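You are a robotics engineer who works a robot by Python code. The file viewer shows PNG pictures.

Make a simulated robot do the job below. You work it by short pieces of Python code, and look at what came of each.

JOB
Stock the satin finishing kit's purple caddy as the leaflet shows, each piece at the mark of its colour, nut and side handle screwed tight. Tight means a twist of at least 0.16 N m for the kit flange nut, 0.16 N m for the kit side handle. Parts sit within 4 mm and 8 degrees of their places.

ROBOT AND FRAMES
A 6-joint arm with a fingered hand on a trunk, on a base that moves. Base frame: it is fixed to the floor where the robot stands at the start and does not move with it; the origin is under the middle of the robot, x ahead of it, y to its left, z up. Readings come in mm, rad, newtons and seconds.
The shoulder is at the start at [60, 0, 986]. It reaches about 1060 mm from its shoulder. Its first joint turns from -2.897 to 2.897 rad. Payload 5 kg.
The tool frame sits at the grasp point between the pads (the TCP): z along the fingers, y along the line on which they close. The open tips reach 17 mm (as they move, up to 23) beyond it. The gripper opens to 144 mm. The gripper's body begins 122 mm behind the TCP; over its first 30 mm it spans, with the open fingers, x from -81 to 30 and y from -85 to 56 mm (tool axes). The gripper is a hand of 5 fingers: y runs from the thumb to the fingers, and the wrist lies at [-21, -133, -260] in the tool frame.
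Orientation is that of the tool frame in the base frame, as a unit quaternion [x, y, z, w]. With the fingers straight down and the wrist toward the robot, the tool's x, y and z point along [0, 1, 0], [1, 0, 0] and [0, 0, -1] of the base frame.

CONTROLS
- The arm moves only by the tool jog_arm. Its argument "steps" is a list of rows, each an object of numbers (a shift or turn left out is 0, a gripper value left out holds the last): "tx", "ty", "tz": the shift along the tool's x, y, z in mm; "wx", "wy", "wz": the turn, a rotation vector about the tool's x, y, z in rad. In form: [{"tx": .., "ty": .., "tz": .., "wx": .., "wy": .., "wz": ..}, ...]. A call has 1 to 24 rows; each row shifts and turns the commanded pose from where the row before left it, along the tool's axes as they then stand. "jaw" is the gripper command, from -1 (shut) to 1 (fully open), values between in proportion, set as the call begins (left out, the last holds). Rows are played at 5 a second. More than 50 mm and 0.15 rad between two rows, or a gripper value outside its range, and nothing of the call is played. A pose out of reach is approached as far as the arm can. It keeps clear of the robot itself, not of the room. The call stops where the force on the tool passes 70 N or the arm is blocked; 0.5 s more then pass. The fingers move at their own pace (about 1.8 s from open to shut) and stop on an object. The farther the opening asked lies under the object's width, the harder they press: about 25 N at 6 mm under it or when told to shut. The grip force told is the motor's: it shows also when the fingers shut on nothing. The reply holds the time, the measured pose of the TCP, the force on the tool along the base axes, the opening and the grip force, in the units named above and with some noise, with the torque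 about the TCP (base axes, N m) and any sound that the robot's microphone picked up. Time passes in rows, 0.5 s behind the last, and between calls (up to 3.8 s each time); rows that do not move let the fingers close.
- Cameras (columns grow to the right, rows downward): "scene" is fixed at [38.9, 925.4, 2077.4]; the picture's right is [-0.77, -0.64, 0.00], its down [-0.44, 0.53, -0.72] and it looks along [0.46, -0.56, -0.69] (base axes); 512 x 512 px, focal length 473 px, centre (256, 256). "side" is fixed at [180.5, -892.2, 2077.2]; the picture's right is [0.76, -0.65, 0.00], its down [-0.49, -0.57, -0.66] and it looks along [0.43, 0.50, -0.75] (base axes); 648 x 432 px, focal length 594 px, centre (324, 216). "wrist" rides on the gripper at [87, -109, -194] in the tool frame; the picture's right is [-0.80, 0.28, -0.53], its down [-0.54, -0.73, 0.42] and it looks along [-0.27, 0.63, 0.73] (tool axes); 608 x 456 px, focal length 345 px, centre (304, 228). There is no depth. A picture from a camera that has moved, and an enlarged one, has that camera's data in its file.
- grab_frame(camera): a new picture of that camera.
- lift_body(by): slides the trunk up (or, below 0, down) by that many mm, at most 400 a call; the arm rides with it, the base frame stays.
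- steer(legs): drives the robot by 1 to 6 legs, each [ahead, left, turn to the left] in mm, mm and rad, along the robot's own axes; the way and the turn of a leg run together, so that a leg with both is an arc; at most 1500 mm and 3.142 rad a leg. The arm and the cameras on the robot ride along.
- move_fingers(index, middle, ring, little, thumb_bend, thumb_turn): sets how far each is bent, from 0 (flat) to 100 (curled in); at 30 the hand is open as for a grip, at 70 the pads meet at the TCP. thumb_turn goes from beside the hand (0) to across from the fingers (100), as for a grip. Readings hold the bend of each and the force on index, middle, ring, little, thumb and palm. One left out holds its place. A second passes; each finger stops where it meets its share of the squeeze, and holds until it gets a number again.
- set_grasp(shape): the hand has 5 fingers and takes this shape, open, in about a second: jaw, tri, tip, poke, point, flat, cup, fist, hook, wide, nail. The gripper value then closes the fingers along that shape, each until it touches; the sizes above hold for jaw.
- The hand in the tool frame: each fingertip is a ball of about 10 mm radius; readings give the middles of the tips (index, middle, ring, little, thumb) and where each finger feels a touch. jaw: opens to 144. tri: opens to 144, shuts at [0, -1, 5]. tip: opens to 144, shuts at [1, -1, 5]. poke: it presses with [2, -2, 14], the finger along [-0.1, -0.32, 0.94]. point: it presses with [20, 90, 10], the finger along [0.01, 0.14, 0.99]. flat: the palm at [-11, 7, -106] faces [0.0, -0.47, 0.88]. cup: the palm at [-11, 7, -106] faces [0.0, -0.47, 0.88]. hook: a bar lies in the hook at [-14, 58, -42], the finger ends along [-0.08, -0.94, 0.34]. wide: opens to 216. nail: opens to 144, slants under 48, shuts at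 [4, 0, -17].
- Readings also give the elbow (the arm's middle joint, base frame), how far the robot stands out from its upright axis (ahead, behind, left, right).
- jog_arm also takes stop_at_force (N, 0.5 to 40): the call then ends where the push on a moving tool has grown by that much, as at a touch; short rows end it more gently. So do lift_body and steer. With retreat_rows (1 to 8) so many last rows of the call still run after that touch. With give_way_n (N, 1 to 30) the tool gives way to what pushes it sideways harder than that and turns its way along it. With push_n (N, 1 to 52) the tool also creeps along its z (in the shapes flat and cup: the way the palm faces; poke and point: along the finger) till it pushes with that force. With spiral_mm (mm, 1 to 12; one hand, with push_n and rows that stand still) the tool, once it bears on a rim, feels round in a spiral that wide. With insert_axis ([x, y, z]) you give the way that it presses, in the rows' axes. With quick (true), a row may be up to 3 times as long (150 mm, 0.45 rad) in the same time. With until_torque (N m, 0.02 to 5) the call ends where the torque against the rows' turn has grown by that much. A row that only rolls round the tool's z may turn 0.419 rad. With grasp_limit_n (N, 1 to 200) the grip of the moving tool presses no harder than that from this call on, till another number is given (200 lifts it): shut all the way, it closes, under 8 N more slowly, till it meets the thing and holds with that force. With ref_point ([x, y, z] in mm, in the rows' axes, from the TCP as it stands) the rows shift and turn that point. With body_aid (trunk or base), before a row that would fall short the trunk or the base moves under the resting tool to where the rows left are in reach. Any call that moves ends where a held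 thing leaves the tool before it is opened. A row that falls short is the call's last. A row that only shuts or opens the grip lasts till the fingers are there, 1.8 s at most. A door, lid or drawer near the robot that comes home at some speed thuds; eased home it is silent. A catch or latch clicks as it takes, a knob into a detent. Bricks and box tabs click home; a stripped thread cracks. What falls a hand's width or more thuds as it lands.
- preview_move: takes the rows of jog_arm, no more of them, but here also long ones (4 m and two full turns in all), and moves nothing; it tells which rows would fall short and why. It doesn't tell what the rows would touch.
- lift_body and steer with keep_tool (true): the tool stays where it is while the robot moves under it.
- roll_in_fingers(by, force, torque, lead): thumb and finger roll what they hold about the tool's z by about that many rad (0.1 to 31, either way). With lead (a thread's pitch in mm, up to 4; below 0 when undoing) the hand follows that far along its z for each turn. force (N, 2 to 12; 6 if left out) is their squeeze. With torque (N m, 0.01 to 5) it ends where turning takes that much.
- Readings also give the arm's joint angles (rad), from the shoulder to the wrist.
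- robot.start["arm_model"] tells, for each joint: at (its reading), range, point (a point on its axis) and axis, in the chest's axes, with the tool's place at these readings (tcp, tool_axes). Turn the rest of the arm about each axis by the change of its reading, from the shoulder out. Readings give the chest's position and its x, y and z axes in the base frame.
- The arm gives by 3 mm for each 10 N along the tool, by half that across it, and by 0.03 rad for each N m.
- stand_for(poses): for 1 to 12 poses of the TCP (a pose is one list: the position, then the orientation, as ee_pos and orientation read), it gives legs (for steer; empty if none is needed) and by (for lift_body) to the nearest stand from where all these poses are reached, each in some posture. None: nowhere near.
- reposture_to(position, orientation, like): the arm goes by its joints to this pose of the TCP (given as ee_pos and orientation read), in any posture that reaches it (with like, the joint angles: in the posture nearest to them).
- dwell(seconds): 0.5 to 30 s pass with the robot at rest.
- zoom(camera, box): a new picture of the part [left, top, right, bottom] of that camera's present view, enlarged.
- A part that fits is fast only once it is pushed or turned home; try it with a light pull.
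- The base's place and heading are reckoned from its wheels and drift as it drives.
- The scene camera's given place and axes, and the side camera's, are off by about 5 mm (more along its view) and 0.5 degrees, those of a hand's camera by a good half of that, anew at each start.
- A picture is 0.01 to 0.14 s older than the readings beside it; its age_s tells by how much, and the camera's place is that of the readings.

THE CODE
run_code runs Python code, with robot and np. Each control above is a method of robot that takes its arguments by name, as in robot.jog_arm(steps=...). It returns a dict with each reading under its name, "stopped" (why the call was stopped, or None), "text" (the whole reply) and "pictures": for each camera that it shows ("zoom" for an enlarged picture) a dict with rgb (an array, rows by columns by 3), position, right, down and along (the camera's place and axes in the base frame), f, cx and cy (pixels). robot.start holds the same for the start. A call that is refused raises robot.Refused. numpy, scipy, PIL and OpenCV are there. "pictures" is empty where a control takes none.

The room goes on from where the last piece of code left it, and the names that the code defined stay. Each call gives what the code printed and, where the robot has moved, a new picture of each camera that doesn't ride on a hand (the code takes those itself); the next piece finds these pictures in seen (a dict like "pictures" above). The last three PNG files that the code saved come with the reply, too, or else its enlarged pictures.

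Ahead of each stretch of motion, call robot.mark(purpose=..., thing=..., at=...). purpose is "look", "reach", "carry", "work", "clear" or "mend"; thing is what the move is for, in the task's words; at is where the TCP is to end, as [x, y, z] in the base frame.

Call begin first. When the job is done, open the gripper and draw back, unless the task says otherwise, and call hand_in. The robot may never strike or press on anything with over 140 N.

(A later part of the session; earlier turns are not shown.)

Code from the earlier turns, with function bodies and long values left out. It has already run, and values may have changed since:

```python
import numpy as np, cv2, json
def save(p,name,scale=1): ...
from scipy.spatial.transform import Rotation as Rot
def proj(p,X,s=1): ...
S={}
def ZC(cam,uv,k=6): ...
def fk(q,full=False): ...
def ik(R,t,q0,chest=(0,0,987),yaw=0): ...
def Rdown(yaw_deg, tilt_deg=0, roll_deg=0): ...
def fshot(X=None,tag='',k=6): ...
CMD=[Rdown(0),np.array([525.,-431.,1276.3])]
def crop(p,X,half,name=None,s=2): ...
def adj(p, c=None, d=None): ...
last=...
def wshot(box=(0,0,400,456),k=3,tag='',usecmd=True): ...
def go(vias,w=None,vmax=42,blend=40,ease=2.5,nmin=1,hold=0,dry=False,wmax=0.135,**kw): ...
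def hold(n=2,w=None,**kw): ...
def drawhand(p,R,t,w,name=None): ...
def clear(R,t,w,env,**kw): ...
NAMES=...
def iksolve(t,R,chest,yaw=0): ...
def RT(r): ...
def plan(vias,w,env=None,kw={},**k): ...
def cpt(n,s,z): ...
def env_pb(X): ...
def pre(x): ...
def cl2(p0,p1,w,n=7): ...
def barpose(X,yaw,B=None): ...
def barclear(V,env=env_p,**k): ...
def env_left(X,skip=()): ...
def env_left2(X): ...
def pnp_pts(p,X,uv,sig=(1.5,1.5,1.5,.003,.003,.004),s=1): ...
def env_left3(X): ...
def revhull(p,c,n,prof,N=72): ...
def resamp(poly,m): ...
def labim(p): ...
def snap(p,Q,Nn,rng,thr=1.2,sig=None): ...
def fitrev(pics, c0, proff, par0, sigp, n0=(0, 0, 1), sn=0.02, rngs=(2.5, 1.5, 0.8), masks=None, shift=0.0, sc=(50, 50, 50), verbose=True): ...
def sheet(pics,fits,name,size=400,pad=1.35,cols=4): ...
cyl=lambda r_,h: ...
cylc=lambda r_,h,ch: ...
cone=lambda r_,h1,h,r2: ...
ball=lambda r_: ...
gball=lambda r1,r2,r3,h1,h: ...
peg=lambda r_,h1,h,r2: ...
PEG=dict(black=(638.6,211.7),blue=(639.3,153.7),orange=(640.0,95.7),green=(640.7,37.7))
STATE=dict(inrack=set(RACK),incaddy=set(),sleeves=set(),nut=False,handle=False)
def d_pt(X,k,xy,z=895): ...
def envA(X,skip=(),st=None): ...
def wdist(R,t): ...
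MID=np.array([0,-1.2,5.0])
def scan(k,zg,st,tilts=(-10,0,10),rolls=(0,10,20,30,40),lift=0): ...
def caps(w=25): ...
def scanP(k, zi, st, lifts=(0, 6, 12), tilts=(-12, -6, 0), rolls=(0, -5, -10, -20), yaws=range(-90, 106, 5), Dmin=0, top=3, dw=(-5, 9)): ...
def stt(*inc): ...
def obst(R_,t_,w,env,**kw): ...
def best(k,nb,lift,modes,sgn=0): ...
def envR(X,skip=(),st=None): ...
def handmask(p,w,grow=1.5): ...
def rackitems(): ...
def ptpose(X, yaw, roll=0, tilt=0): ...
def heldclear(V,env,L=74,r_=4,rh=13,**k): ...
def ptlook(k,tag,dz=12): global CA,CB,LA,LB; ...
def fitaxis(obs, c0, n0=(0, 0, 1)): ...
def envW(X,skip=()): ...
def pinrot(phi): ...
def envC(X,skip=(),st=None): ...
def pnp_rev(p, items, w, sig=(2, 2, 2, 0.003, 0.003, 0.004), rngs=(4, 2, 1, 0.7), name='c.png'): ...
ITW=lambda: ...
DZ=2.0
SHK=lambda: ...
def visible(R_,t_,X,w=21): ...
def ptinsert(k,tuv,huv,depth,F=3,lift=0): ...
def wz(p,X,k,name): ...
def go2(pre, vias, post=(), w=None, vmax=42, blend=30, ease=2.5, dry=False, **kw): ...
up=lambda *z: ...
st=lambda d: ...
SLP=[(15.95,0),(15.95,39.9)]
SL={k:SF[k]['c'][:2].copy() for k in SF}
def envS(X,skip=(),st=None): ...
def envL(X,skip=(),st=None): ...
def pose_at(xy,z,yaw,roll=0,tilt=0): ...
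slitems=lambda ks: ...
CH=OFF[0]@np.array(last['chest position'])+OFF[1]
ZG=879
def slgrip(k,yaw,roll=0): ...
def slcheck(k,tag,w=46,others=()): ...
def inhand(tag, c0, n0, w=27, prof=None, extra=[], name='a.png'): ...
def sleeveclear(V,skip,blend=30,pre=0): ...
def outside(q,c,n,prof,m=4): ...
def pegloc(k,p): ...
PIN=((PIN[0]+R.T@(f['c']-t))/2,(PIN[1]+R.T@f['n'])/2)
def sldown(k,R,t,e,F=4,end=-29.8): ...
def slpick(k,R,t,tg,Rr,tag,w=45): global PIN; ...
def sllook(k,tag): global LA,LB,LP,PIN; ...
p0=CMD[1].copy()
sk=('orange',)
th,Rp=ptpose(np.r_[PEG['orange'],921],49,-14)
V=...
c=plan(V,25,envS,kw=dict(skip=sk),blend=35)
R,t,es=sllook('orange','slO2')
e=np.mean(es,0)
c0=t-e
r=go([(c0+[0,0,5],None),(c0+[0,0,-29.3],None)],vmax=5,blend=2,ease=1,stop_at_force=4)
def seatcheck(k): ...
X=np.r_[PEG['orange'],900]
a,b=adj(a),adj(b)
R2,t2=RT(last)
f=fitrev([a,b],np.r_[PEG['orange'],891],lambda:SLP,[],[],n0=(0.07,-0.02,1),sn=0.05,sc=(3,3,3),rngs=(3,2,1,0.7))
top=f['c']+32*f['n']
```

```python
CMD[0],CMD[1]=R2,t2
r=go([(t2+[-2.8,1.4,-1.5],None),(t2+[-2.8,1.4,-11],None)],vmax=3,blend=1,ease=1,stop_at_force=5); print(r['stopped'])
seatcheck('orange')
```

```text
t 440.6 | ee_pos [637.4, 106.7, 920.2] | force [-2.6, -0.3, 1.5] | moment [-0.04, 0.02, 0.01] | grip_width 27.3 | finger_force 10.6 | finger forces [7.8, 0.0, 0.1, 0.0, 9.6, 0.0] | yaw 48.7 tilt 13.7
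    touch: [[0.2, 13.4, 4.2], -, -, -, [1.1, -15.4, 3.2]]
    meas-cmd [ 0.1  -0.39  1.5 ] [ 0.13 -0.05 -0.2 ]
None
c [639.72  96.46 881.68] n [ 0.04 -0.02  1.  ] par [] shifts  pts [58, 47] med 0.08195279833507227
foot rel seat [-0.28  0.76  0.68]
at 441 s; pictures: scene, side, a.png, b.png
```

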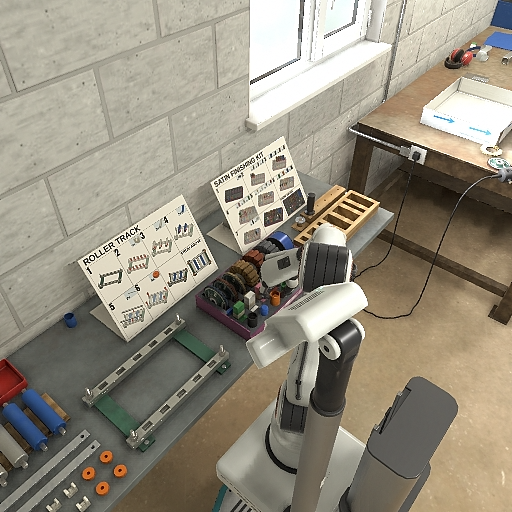

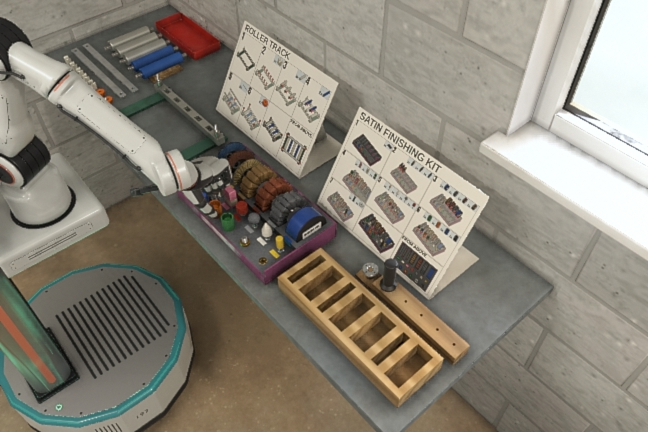

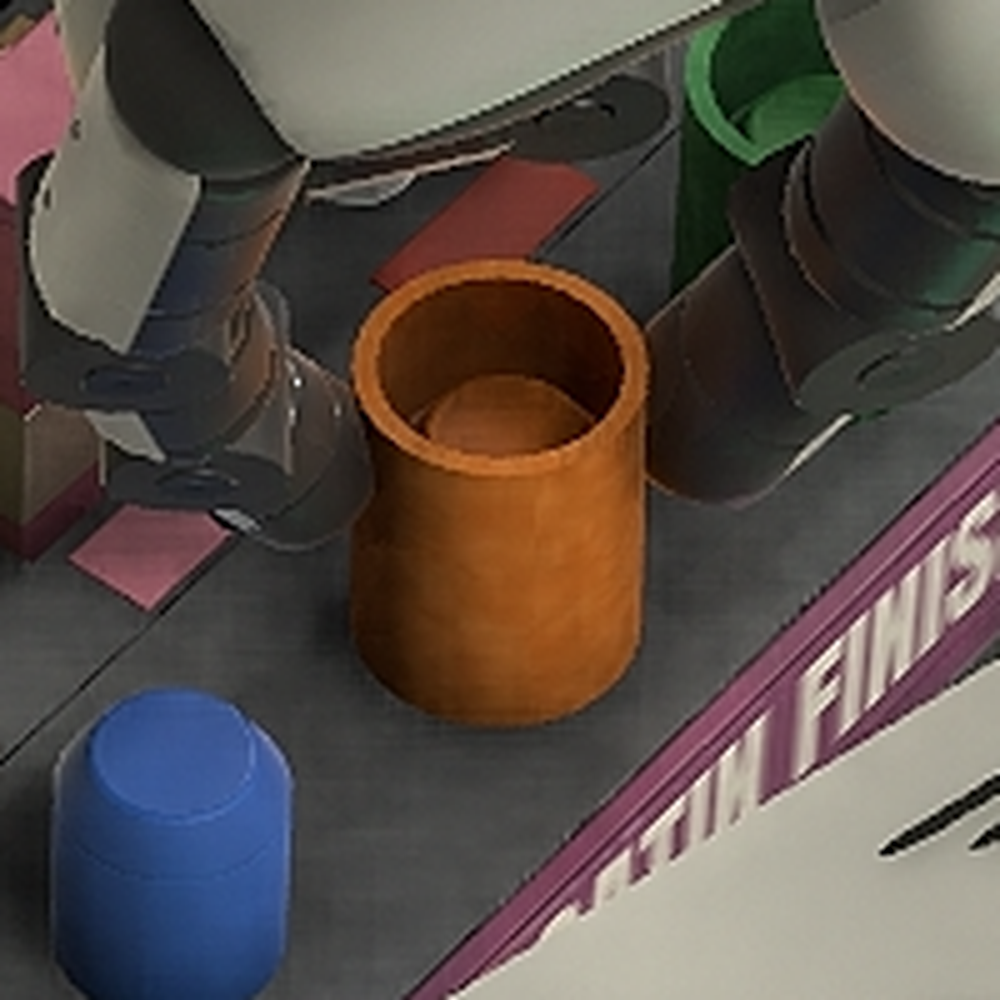

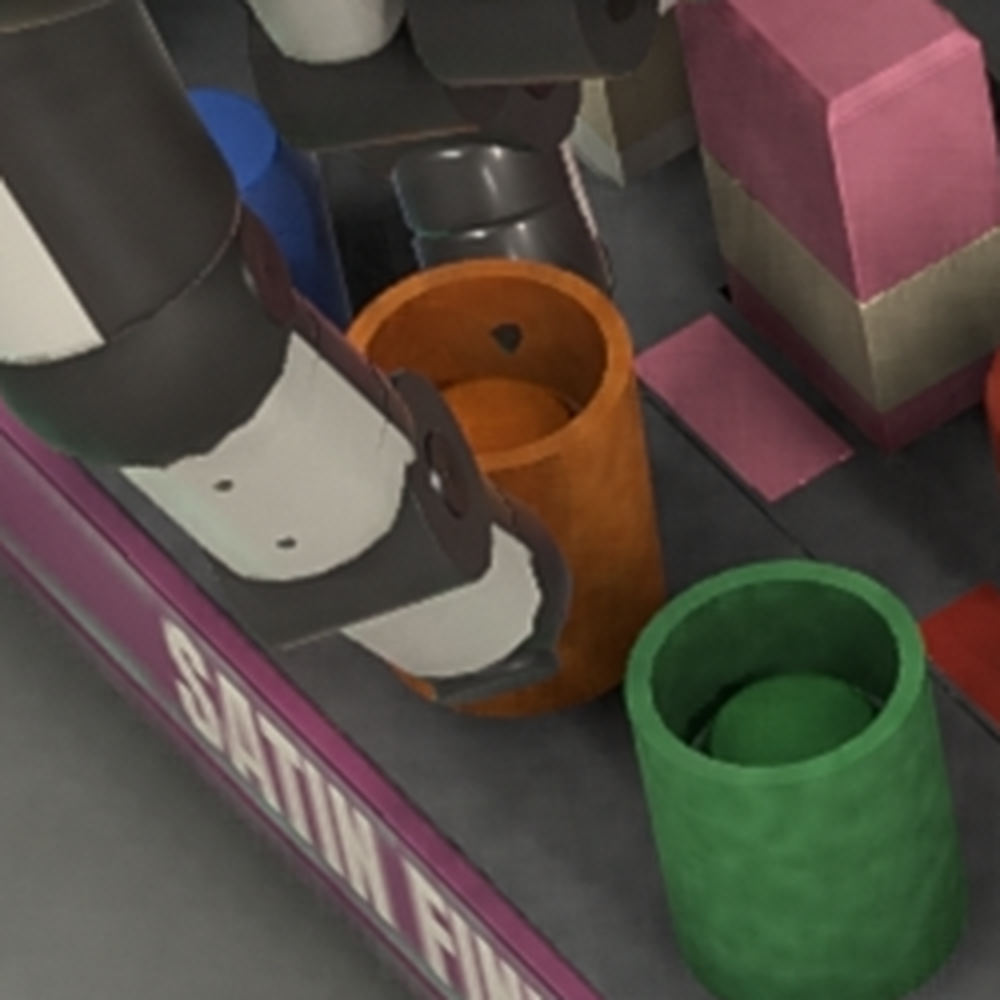

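```python
robot.mark(purpose='clear',thing='orange sleeve',at=[640,96,980])
r=hold(2,w=39); STATE['sleeves'].add('orange')
p0=CMD[1].copy(); tg,Rr=slgrip('blue',-73,14); hv=tg+[-10,6,36]
V=[(p0+[-3,3,68],None),(np.array([720,330,1015.]),Rdown(28,0,-6)),(np.array([880,600,1010.]),Rdown(-45,0,10)),(hv+[-50,40,45],Rr),(hv,Rr)]
c=plan(V,38,envS,blend=45); rows,Pk,Rk=go2(up(6,12),V,dry=True,blend=45)
print(robot.preview_move(steps=[dict(zip(('tx','ty','tz','wx','wy','wz'),map(float,np.r_[a[0].T@(b[1]-a[1]),Rot.from_matrix(a[0].T@b[0]).as_rotvec()]))) for a,b in (lambda L:zip(L[:-1],L[1:]))([(CMD[0],CMD[1])]+[(Rk[i].as_matrix(),Pk[i]) for i in list(range(2,len(Pk),2))+[len(Pk)-1]])])['text'])
q=np.array(last['joint angles'])
for i in range(0,len(Pk),2):
    q,e=ik(Rk[i].as_matrix(),Pk[i],q,chest=CH,yaw=0); print(i,Pk[i].round(),q.round(2),round(e,1))
nb=lambda X:{a:b for a,b in envL(X,skip=('blue',)).items() if a!='bench'}
for k in (0,16,36): print(k,clear(Rr,tg+[0,0,k]+Rr[:,2]*DZ,45,nb))
print(clear(Rr,hv,38,nb))
```

```text
t 442.3 | ee_pos [636.3, 109.3, 919.4] | force [-0.4, -0.3, 0.8] | moment [-0.01, 0.03, 0.01] | grip_width 38.9 | finger_force 0.1 | finger forces [0.1, 0.1, 0.0, 0.0, 0.0, 0.0] | yaw 48.8 tilt 13.6
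    mean force: [-0.28, -0.19, 0.57]
clear [3, 4, 21, 40, 45, 49, 53, 62, 87, 87, 82, 84, 94, 110, 110, 106, 95, 89, 84, 70, 52, 46, 35, 15, 8, 3] min 2.7 RT palmL
26 rows; every row is in reach
fingertips at the last pose, as now bent (base frame): [[1067.0, 582.0, 941.0], [1027.0, 609.0, 1012.0], [1003.0, 604.0, 1015.0], [985.0, 600.0, 1021.0], [1048.0, 640.0, 943.0]]
every row is in reach
fingertips at the last pose, as now bent (base frame): [[1095.0, 560.0, 917.0], [1055.0, 587.0, 987.0], [1031.0, 583.0, 991.0], [1013.0, 578.0, 996.0], [1077.0, 619.0, 918.0]]
0 [640.  96. 937.] [ 1.12 -0.01  0.    2.33  1.01  0.86 -2.4 ] 0.0
2 [642. 108. 976.] [ 1.1  -0.11  0.    2.32  0.89  0.88 -2.23] 0.0
4 [667. 182. 997.] [ 0.86 -0.31  0.    2.43  0.8   0.66 -1.73] 0.0
6 [ 695.  260. 1006.] [ 0.53 -0.43  0.    2.47  0.33  0.44 -0.84] 0.0
8 [ 725.  337. 1014.] [ 0.16 -0.41  0.    2.43 -0.53  0.52  0.33] 0.0
10 [ 759.  396. 1014.] [-0.1  -0.27  0.    2.31 -0.95  0.79  0.99] 0.0
12 [ 792.  451. 1013.] [-0.28 -0.09  0.    2.14 -1.05  1.06  1.3 ] 0.0
14 [ 825.  507. 1012.] [-0.38  0.1   0.    1.91 -1.06  1.31  1.49] 0.0
16 [ 858.  562. 1011.] [-0.45  0.3   0.    1.65 -1.05  1.56  1.61] 0.0
18 [ 909.  602. 1002.] [-0.46  0.55  0.    1.3  -1.06  1.8   1.69] 0.0
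20 [989. 611. 980.] [-0.42  0.92  0.    0.74 -1.19  2.12  1.63] 0.0
22 [1061.  598.  947.] [-0.36  1.27  0.    0.21 -1.33  2.35  1.5 ] 26.5
24 [1089.  576.  922.] [-0.32  1.3   0.    0.21 -1.25  2.23  1.57] 36.8
0 (np.float64(18.250714138425668), 'RT', 19)
16 (np.float64(11.848238098841318), 'RT', 19)
36 (np.float64(3.516633226464993), 'RT', 19)
(np.float64(2.729208218136229), 'RT', 19)
at 442 s; pictures: scene, side
```

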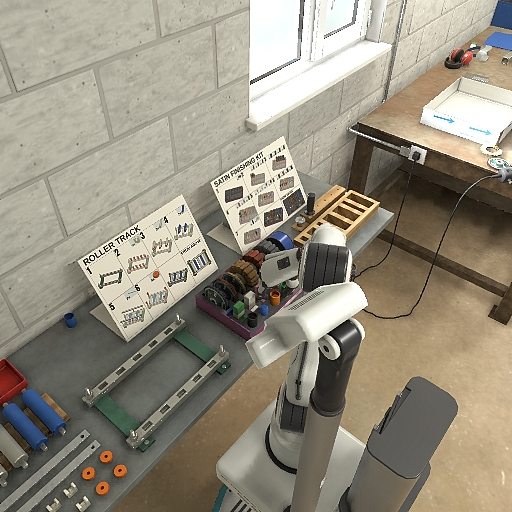

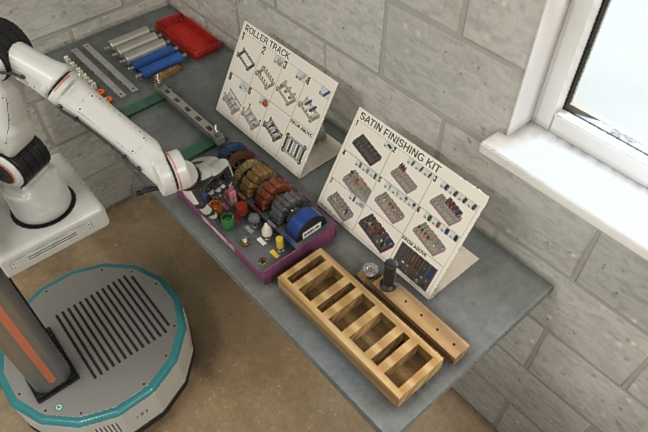

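```python
for i in(12,16,20,len(Pk)-1):
    M=Rk[i].as_matrix(); print(i,np.degrees(np.arctan2(M[1,1],M[0,1])).round(),M[:,2].round(2),iksolve(Pk[i],M,CH))
print(Rr.round(2),iksolve(tg,Rr,CH))
```

```text
12 -5.0 [ 0.05  0.02 -1.  ] (array([-0.28, -0.09,  0.  ,  2.14, -1.05,  1.06,  1.3 ]), np.float64(3.003165727587043e-10))
16 -35.0 [ 0.1   0.1  -0.99] (array([-0.45,  0.3 ,  0.  ,  1.65, -1.05,  1.56,  1.61]), np.float64(1.5633360968116223e-12))
20 -64.0 [ 0.2   0.09 -0.98] (array([-0.42,  0.92,  0.  ,  0.74, -1.19,  2.12,  1.63]), np.float64(2.8220061816594046e-13))
24 -73.0 [ 0.23  0.07 -0.97] (array([-0.32,  1.3 ,  0.  ,  0.21, -1.25,  2.23,  1.57]), np.float64(36.8249721867034))
[[ 0.93  0.29  0.23]
 [ 0.28 -0.96  0.07]
 [ 0.24  0.   -0.97]] (array([-0.31,  1.35,  0.  ,  0.21, -1.2 ,  2.14,  1.63]), np.float64(38.70624886586576))
at 442 s; pictures: none, as the robot has not moved
```

```python
am=robot.start['arm_model']; R0=np.array(am['tool_axes']).T; R0=Rot.from_matrix(R0).as_matrix()
Rq,tq=fk(np.array(last['joint angles'])); Rl,tl=RT(last); print(tq+CH-tl,np.degrees(Rot.from_matrix(Rq@Rl.T).as_rotvec()))
res=[]
for yaw in range(-90,-55,3):
    for roll in range(8,26,2):
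        tg,Rr=slgrip('blue',yaw,roll); cs=[clear(Rr,tg+[0,0,k]+Rr[:,2]*DZ,44,nb) for k in(0,14,28)]; c=min(cs)
        res.append((round(float(c[0]),1),yaw,roll,c[1],NAMES[c[2]],round(wdist(Rr,tg)),round(float(cs[0][0]),1)))
res.sort(reverse=True)
for x in res[:12]: print(x)
```

```text
[6.44 4.85 0.58] [-0.18 -0.14  0.64]
(18.3, -90, 22, 'RT', 'r0', 733, 19.9)
(17.4, -90, 24, 'RT', 'r0', 725, 25.8)
(17.2, -87, 20, 'RT', 'palmL', 733, 18.0)
(16.9, -87, 22, 'RT', 'palmL', 725, 21.9)
(15.9, -87, 24, 'RT', 'palmR', 716, 21.4)
(13.2, -84, 18, 'RT', 'palmL', 733, 16.2)
(12.5, -84, 20, 'RT', 'palmL', 725, 19.1)
(12.0, -66, 8, 'wall', 'idx1', 735, 12.0)
(12.0, -90, 20, 'wall', 'cam', 741, 12.0)
(11.9, -84, 22, 'RT', 'palmL', 716, 18.3)
(11.5, -84, 24, 'RT', 'palmL', 708, 17.6)
(10.5, -72, 10, 'RT', 'palmL', 739, 10.9)
at 442 s; pictures: none, as the robot has not moved
```

```python
tg,Rr=slgrip('blue',-88,22); hv=tg+[-5,10,34]
p0=CMD[1].copy()
V=[(p0+[-3,3,68],None),(np.array([730,350,1015.]),Rdown(22,0,-4)),(np.array([900,640,1010.]),Rdown(-60,0,16)),(hv+[-30,55,45],Rr),(hv,Rr)]
c=plan(V,39,envS,blend=45); rows,Pk,Rk=go2(up(6,12),V,dry=True,blend=45)
q=np.array(last['joint angles'])
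for i in list(range(0,len(Pk),2))+[len(Pk)-1]:
    q,e=ik(Rk[i].as_matrix(),Pk[i],q,chest=CH,yaw=0); print(i,Pk[i].round(),q.round(2),round(e,1))
print(ik(Rr,tg,q,chest=CH))
```

```text
clear [4, 5, 21, 40, 45, 49, 52, 64, 93, 85, 83, 88, 100, 114, 109, 106, 96, 93, 95, 91, 93, 75, 68, 63, 41, 23, 17] min 3.6 peg_orange th0
28 rows; every row is in reach
fingertips at the last pose, as now bent (base frame): [[1013.0, 620.0, 974.0], [969.0, 650.0, 1041.0], [945.0, 648.0, 1041.0], [925.0, 645.0, 1045.0], [1001.0, 680.0, 975.0]]
0 [640.  96. 937.] [ 1.08  0.2   0.    2.    0.4   1.34 -2.81] 0.0
2 [642. 108. 975.] [ 1.07  0.12  0.    2.    0.36  1.4  -2.74] 0.0
4 [668. 181. 996.] [ 0.92 -0.05  0.    2.13  0.44  1.26 -2.43] 0.0
6 [ 696.  258. 1005.] [ 0.71 -0.18  0.    2.24  0.5   1.06 -2.04] 0.0
8 [ 725.  334. 1013.] [ 0.46 -0.26  0.    2.28  0.46  0.85 -1.55] 0.0
10 [ 757.  396. 1014.] [ 0.22 -0.28  0.    2.31  0.31  0.59 -0.87] 0.0
12 [ 788.  449. 1013.] [-0.   -0.24  0.    2.3  -0.2   0.45  0.08] 0.0
14 [ 819.  501. 1012.] [-0.21 -0.15  0.    2.22 -0.78  0.56  0.95] 0.0
16 [ 849.  553. 1011.] [-0.38 -0.    0.    2.07 -1.03  0.8   1.4 ] 0.0
18 [ 880.  606. 1011.] [-0.5   0.17  0.    1.87 -1.1   1.05  1.64] 0.0
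20 [ 931.  638. 1001.] [-0.54  0.4   0.    1.6  -1.14  1.28  1.78] 0.0
22 [1010.  637.  979.] [-0.51  0.69  0.    1.21 -1.2   1.48  1.83] 0.0
24 [1076.  610.  944.] [-0.44  0.96  0.    0.84 -1.24  1.63  1.8 ] 0.0
26 [1093.  580.  919.] [-0.4   1.    0.    0.84 -1.22  1.55  1.82] 0.0
26 [1093.  580.  919.] [-0.4   1.    0.    0.84 -1.22  1.55  1.82] 0.0
(array([-0.38,  1.03,  0.  ,  0.86, -1.21,  1.49,  1.87]), np.float64(1.4213572803649723e-10))
at 442 s; pictures: scene, side
```

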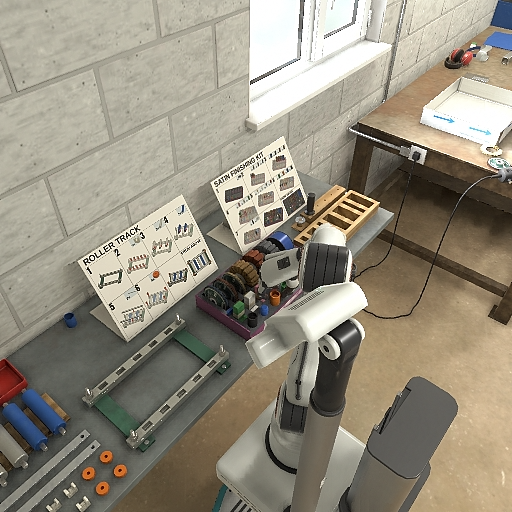

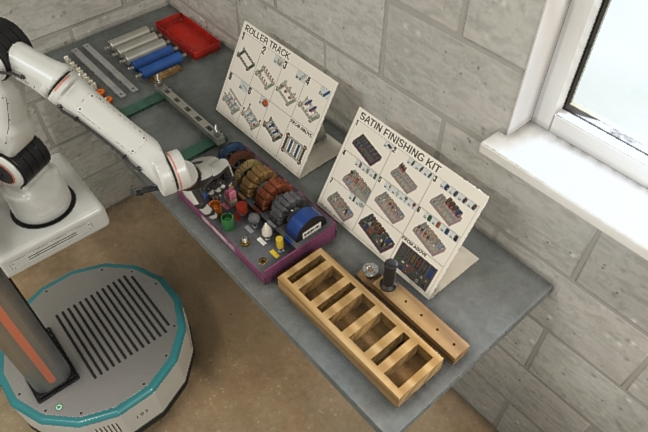

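```python
V=[(p0+[-3,3,68],None),(np.array([735,350,1015.]),Rdown(10,0,-2)),(np.array([905,620,1010.]),Rdown(-66,0,17)),(hv+[-25,40,32],Rr)]
c=plan(V,39,envS,blend=45,vmax=46); rows,Pk,Rk=go2(up(7,13),V,dry=True,blend=45,vmax=46)
assert c>3
if len(rows)<=24:
    robot.mark(purpose='reach',thing='blue sleeve',at=[round(x) for x in tg])
    r=go2(up(7,13),V,blend=45,vmax=46)
    p=wshot((0,0,400,440),3,'slB0',usecmd=False); save(p,'b.png',1); print(proj(adj(p),np.r_[SL['blue'],887.1]))
```

```text
clear [4, 5, 23, 41, 45, 47, 54, 79, 86, 80, 80, 88, 101, 109, 107, 95, 86, 83, 84, 71, 53, 52, 50, 50] min 3.6 peg_orange th0
25 rows; every row is in reach
fingertips at the last pose, as now bent (base frame): [[1054.0, 603.0, 951.0], [1013.0, 637.0, 1017.0], [988.0, 639.0, 1017.0], [968.0, 638.0, 1020.0], [1050.0, 664.0, 953.0]]
at 442 s; pictures: scene, side
```

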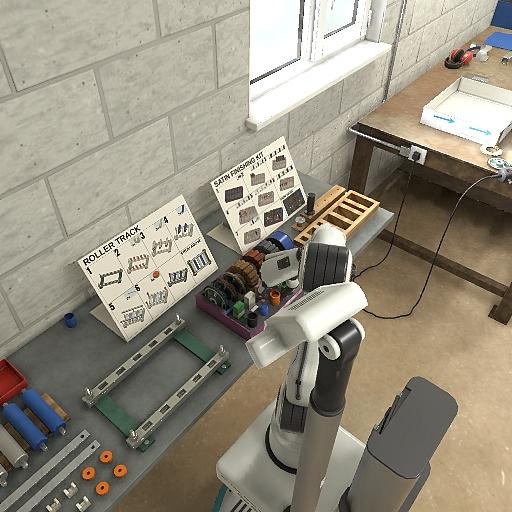

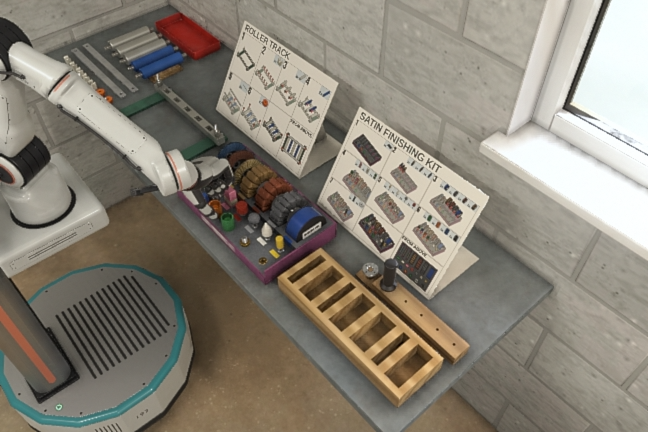

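```python
rows,Pk,Rk=go2(up(8),V,dry=True,blend=45,vmax=46); print(np.round(Pk[:4]-p0,1))
if len(rows)<=24:
    robot.mark(purpose='reach',thing='blue sleeve',at=[round(x) for x in tg])
    r=go2(up(8),V,blend=45,vmax=46)
    p=wshot((0,0,400,440),3,'slB0',usecmd=False); save(p,'b.png',1); print(proj(adj(p),np.r_[SL['blue'],887.1]))
```

```text
24 rows; every row is in reach
fingertips at the last pose, as now bent (base frame): [[1067.0, 603.0, 946.0], [1026.0, 639.0, 1012.0], [1001.0, 641.0, 1012.0], [982.0, 641.0, 1015.0], [1064.0, 664.0, 948.0]]
[[ 0.   0.   8. ]
 [-0.7  0.7 22.3]
 [ 0.3  8.6 52.4]
 [13.1 44.3 72.7]]
t 448.0 | ee_pos [1064.4, 634.9, 952.1] | force [-0.5, -0.5, -0.7] | moment [0.01, -0.03, 0.01] | grip_width 38.8 | finger_force 0.0 | finger forces [0.0, 0.0, 0.0, 0.0, 0.1, 0.0] | yaw -88.1 tilt 21.8
    meas-cmd [2.48 2.03 0.61] [-0.31  0.21 -0.12]
[820.35 816.91]
at 448 s; pictures: scene, side, b.png
```

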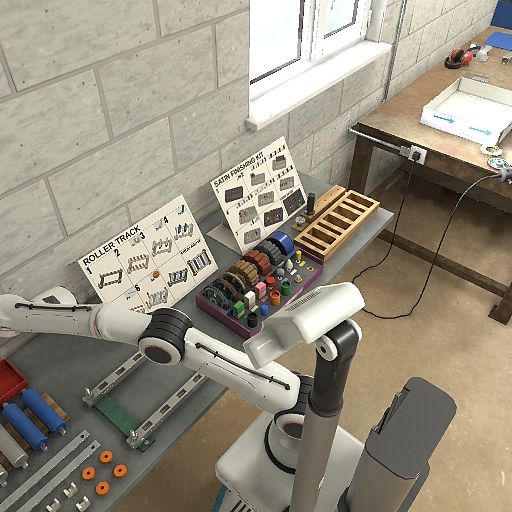

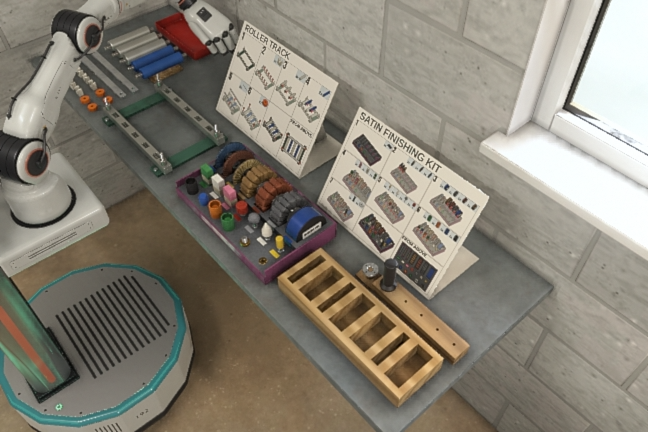

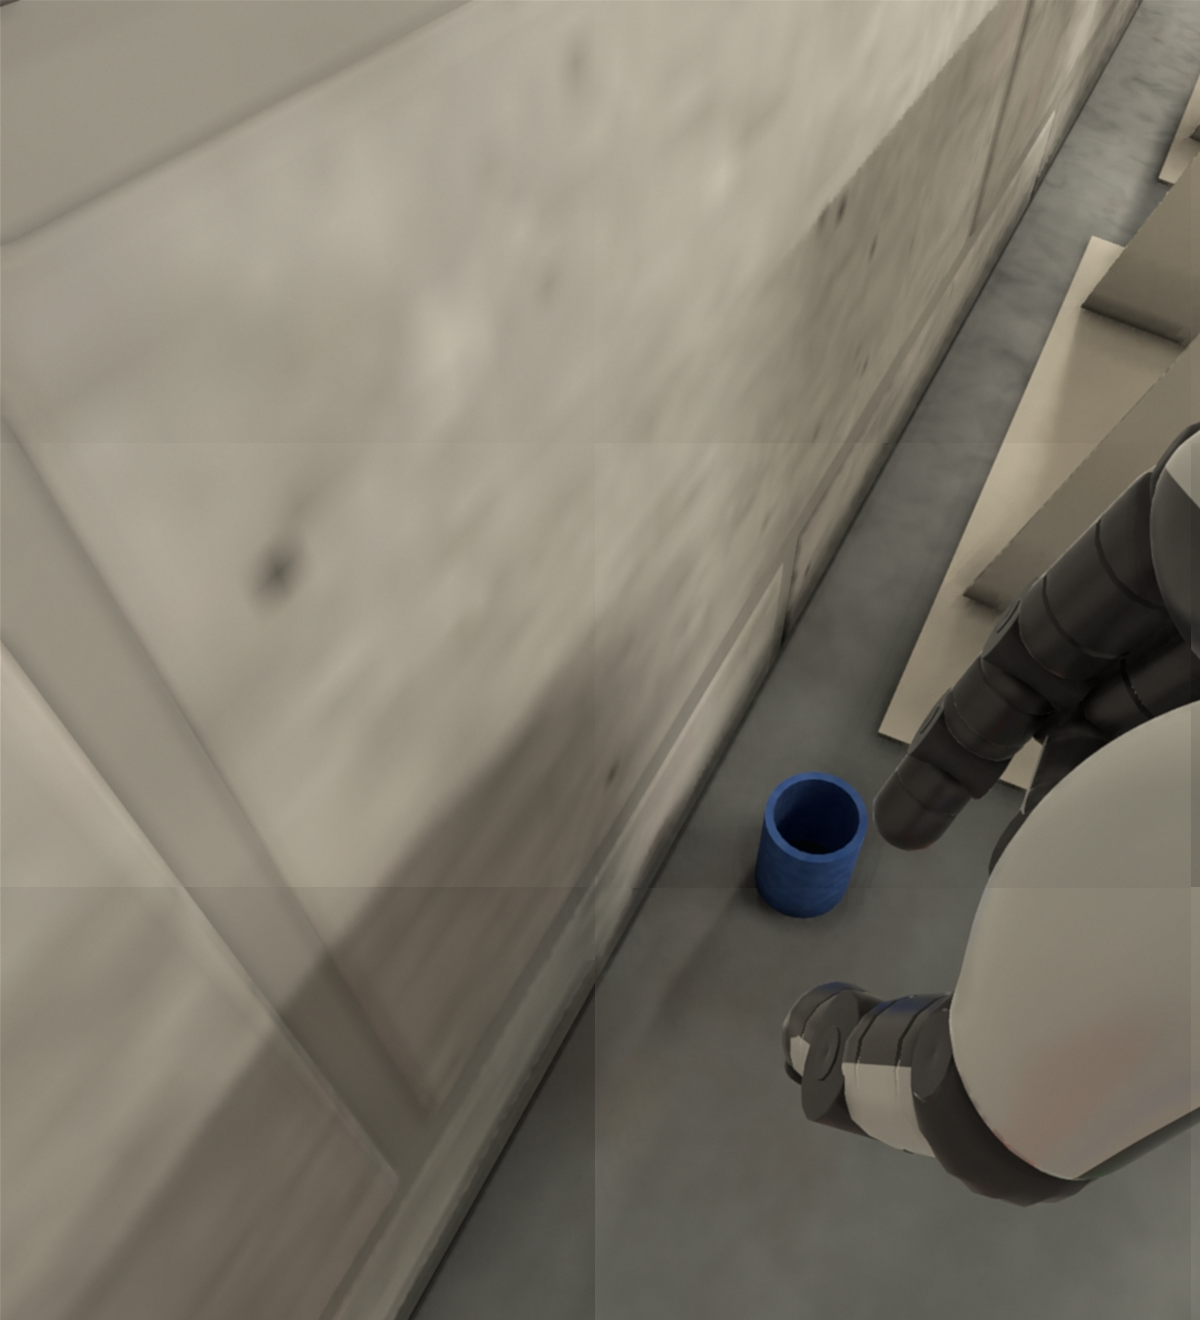

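```python
R,t=pnp_rev(p,slitems(['blue']),39,sig=(3,3,1,.003,.003,.004),rngs=(5,3,1.5,0.7),name=None)
print('cam at',t+R@np.array([90,-115,-202.]))
X=t+R@np.array([30,-60,-110.]); b=ZC('side',proj(S['sd'],X),4); b['cam']='side'; b=adj(b); drawhand(b,R,t+R[:,2]*DZ,39,'a.png'); save(b,'b.png',2)
CMD[0],CMD[1]=R,t
V=[(tg+[-4,14,36],Rr),(tg+[0,0,27],Rr)]
plan(V+[(tg,Rr)],44,nb,blend=8,vmax=16); plan(V,44,envL,blend=8,vmax=16)
```

```text
d [ -0.67 -20.46  16.97] [ 4.07  0.13 -0.02] pts [51] med 0.12034456547613007
true-cmd [ 1.6  -2.42  9.7 ] [ 3.79  0.34 -0.07]
cam at [1074.47  718.03 1189.29]
clear [42, 40, 36, 32, 26, 22, 18, 20, 22, 22] min 17.6 RT r0
clear [42, 40, 36, 31, 25, 18, 16, 16] min 15.6 sl_blue th0
at 448 s; pictures: a.png, b.png
```

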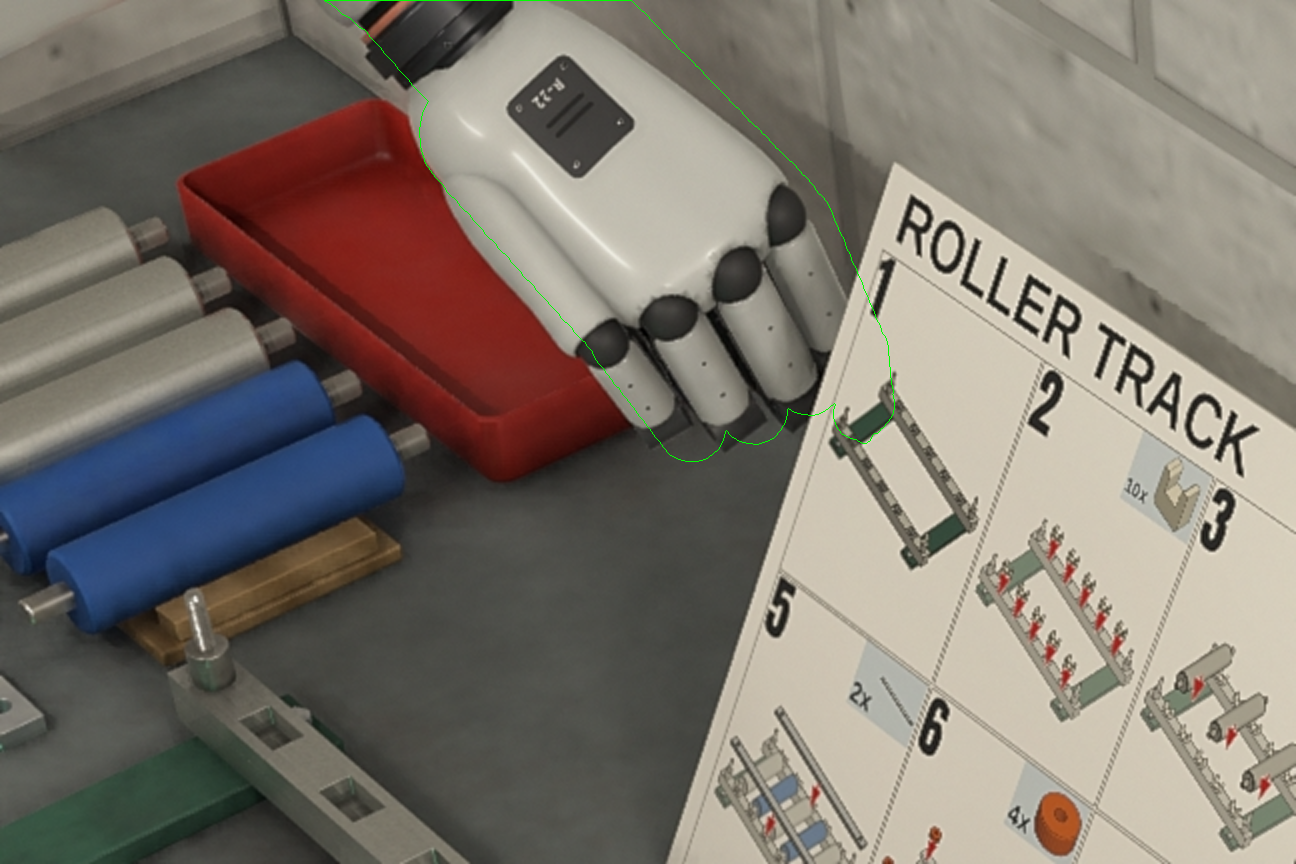

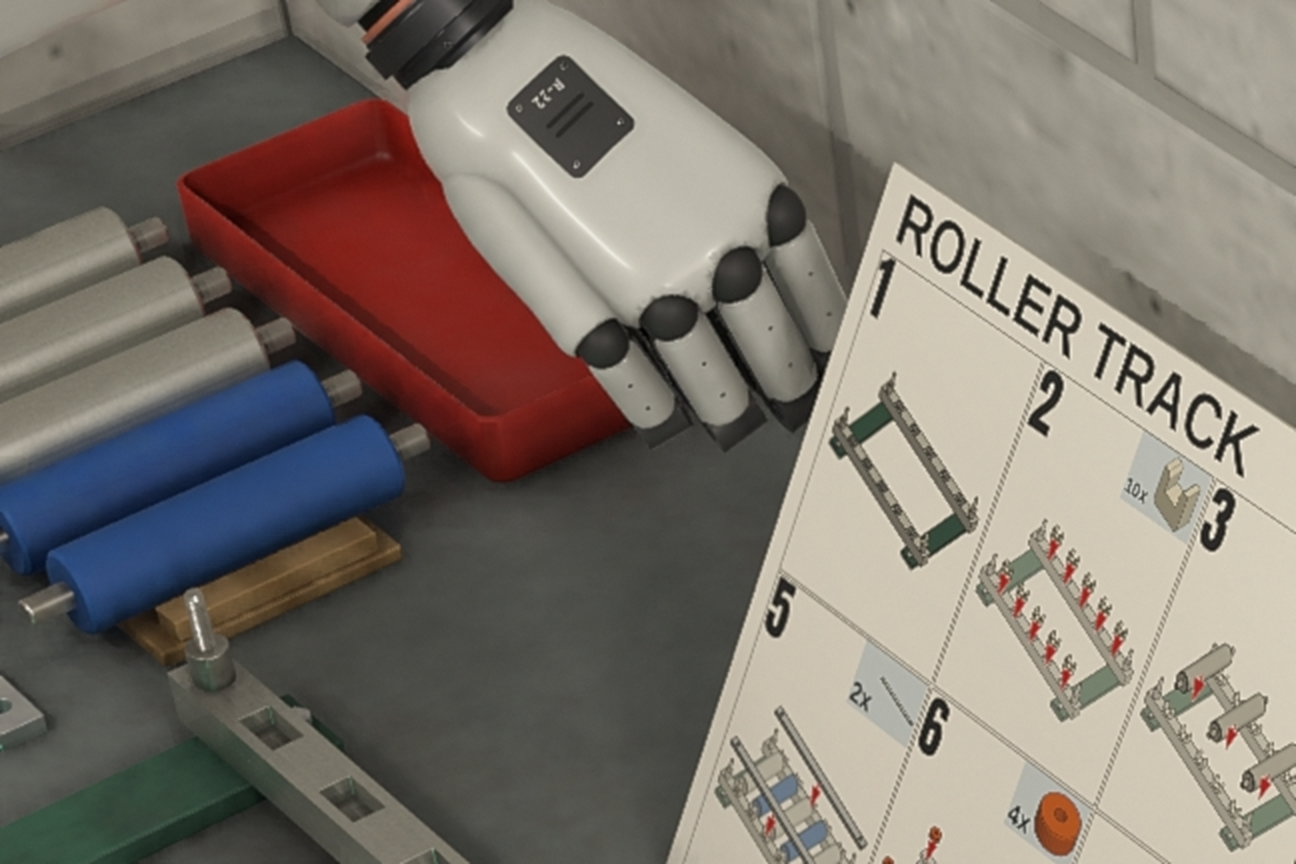

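```python
CMD[0],CMD[1]=Rr,hv+[-25,40,32]
p['d']=np.zeros(6); q=adj(p); print(proj(q,np.array([1098,505,851.])),proj(q,np.array([1087,423.6,851.])))
R,t=pnp_pts(p,[np.r_[SL['blue'],887.1]],[(816,817)],sig=(3,3,0.7,.001,.001,.001))
R,t=pnp_rev(p,slitems(['blue']),39,sig=(3,3,1,.002,.002,.003),rngs=(1.0,0.7),name='c.png')
q=adj(p); print(proj(q,np.array([1098,505,851.])),proj(q,np.array([1087,423.6,851.])))
print('cam at',t+R@np.array([90,-115,-202.])); drawhand(b,R,t+R[:,2]*DZ,39,'a.png')
```

```text
[878.65 727.16] [966.72 595.56]
d [-1.19 -0.59  0.01] [-0.  0. -0.] res [ 0. -0.]
true-cmd [1.6  2.14 0.02] [-0.29  0.21 -0.07]
d [-0.98 -0.09  0.06] [-0.    0.02 -0.01] pts [60] med 0.04199668369705471
true-cmd [1.73 2.64 0.07] [-0.28  0.23 -0.07]
[875.77 726.33] [964.14 594.84]
cam at [1074.14  739.05 1171.98]
at 448 s; pictures: c.png, a.png
```

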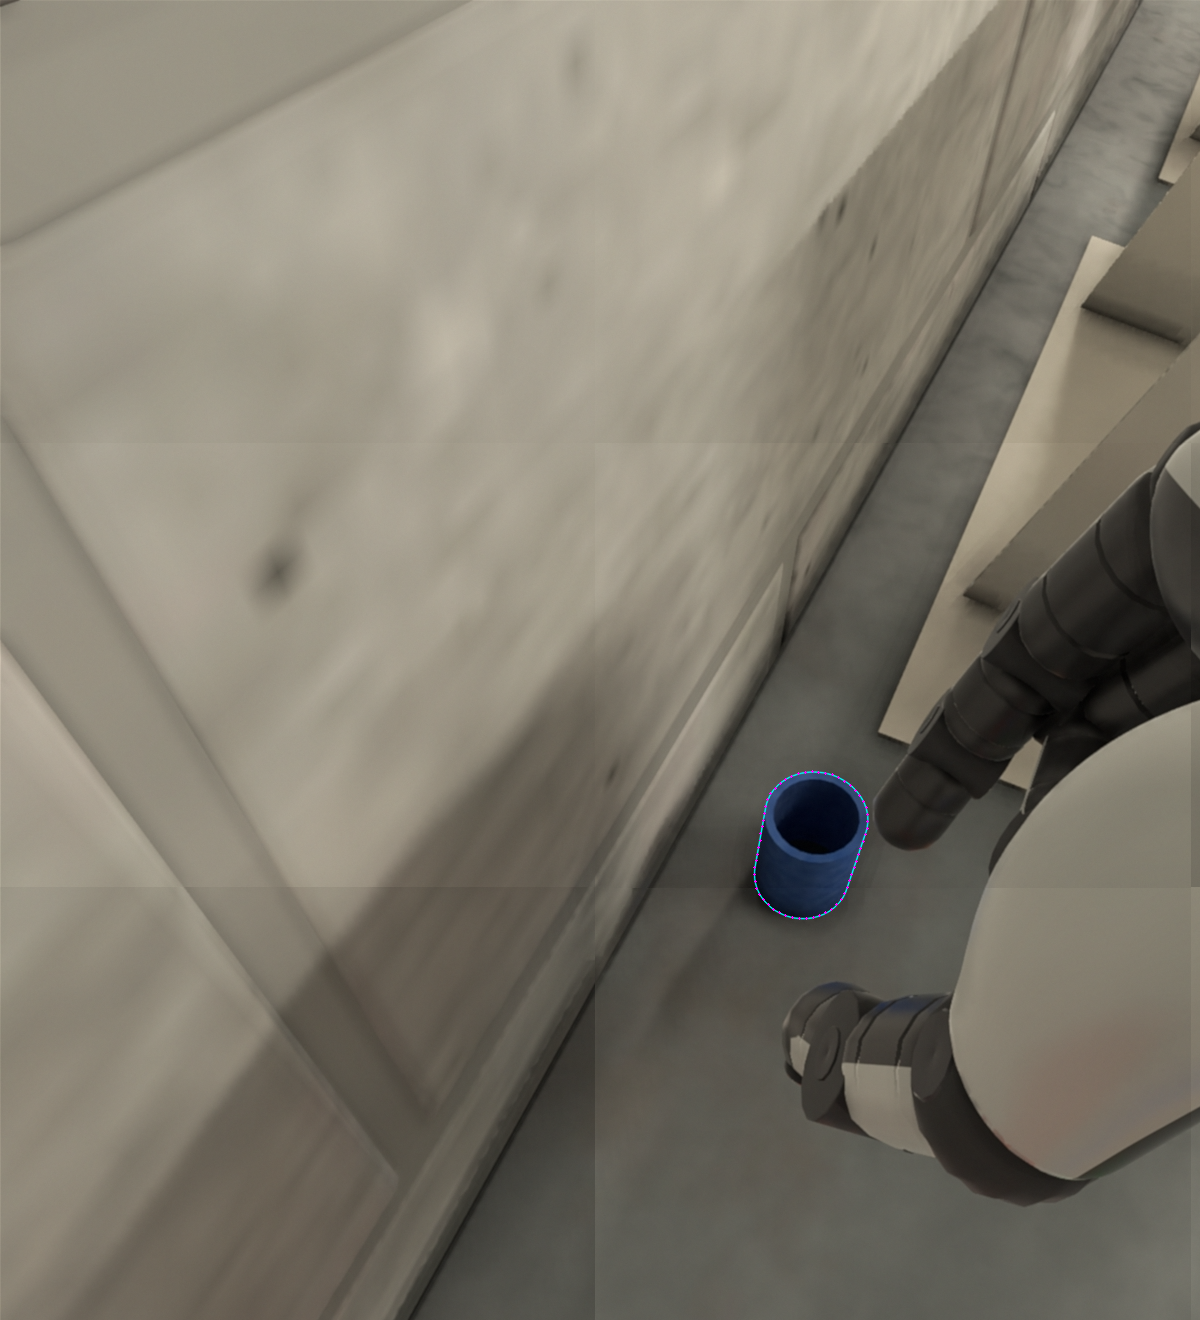

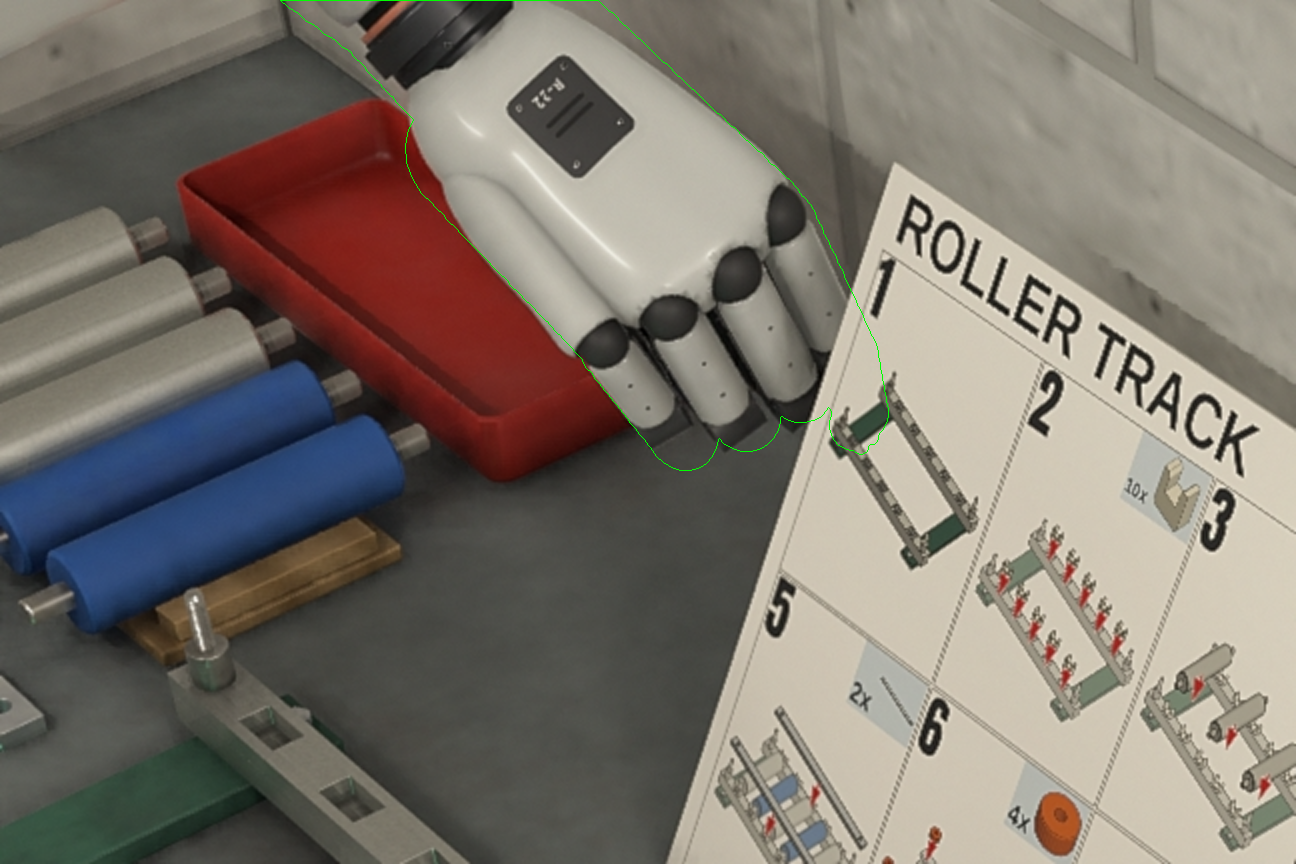

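```python
CMD[0],CMD[1]=R,t
V=[(tg+[-5,16,38],Rr),(tg+[0,1,27],Rr)]
r=go(V,w=46,vmax=20,blend=8,ease=2)
def slcheck(k,tag,w=46,others=()):
    p=wshot((0,0,400,440),3,tag,usecmd=False); p['d']=np.r_[-1,0.3,0,0,0,0.]
    R,t=pnp_rev(p,slitems([k]+list(others)),w,sig=(3,3,1,.003,.003,.004),rngs=(1.8,1.2,0.7))
    h=R.T@(np.r_[SL[k],ZG]-t-R[:,2]*DZ); print('grip point in tool',h,'want',MID); return R,t,h
R,t,h=slcheck('blue','slB1',46); print(t-tg)
```

```text
t 450.2 | ee_pos [1093.5, 581.9, 915.4] | force [0.1, 0.9, 0.0] | moment [0.0, 0.01, -0.03] | grip_width 44.9 | finger_force 0.1 | finger forces [0.1, 0.1, 0.0, 0.0, 0.0, 0.0] | yaw -88.2 tilt 22.3
    meas-cmd [ 1.33 -2.11  2.91] [ 0.31 -0.26 -0.24]
d [-1.26 -0.27  0.09] [-0.01  0.01 -0.01] pts [35] med 0.010541421263638048
true-cmd [ 0.23 -2.35  3.45] [ 0.22 -0.18 -0.21]
grip point in tool [-11.7   -2.42  33.13] want [ 0.  -1.2  5. ]
[ 0.23 -1.35 30.45]
at 450 s; pictures: scene, side, c.png
```

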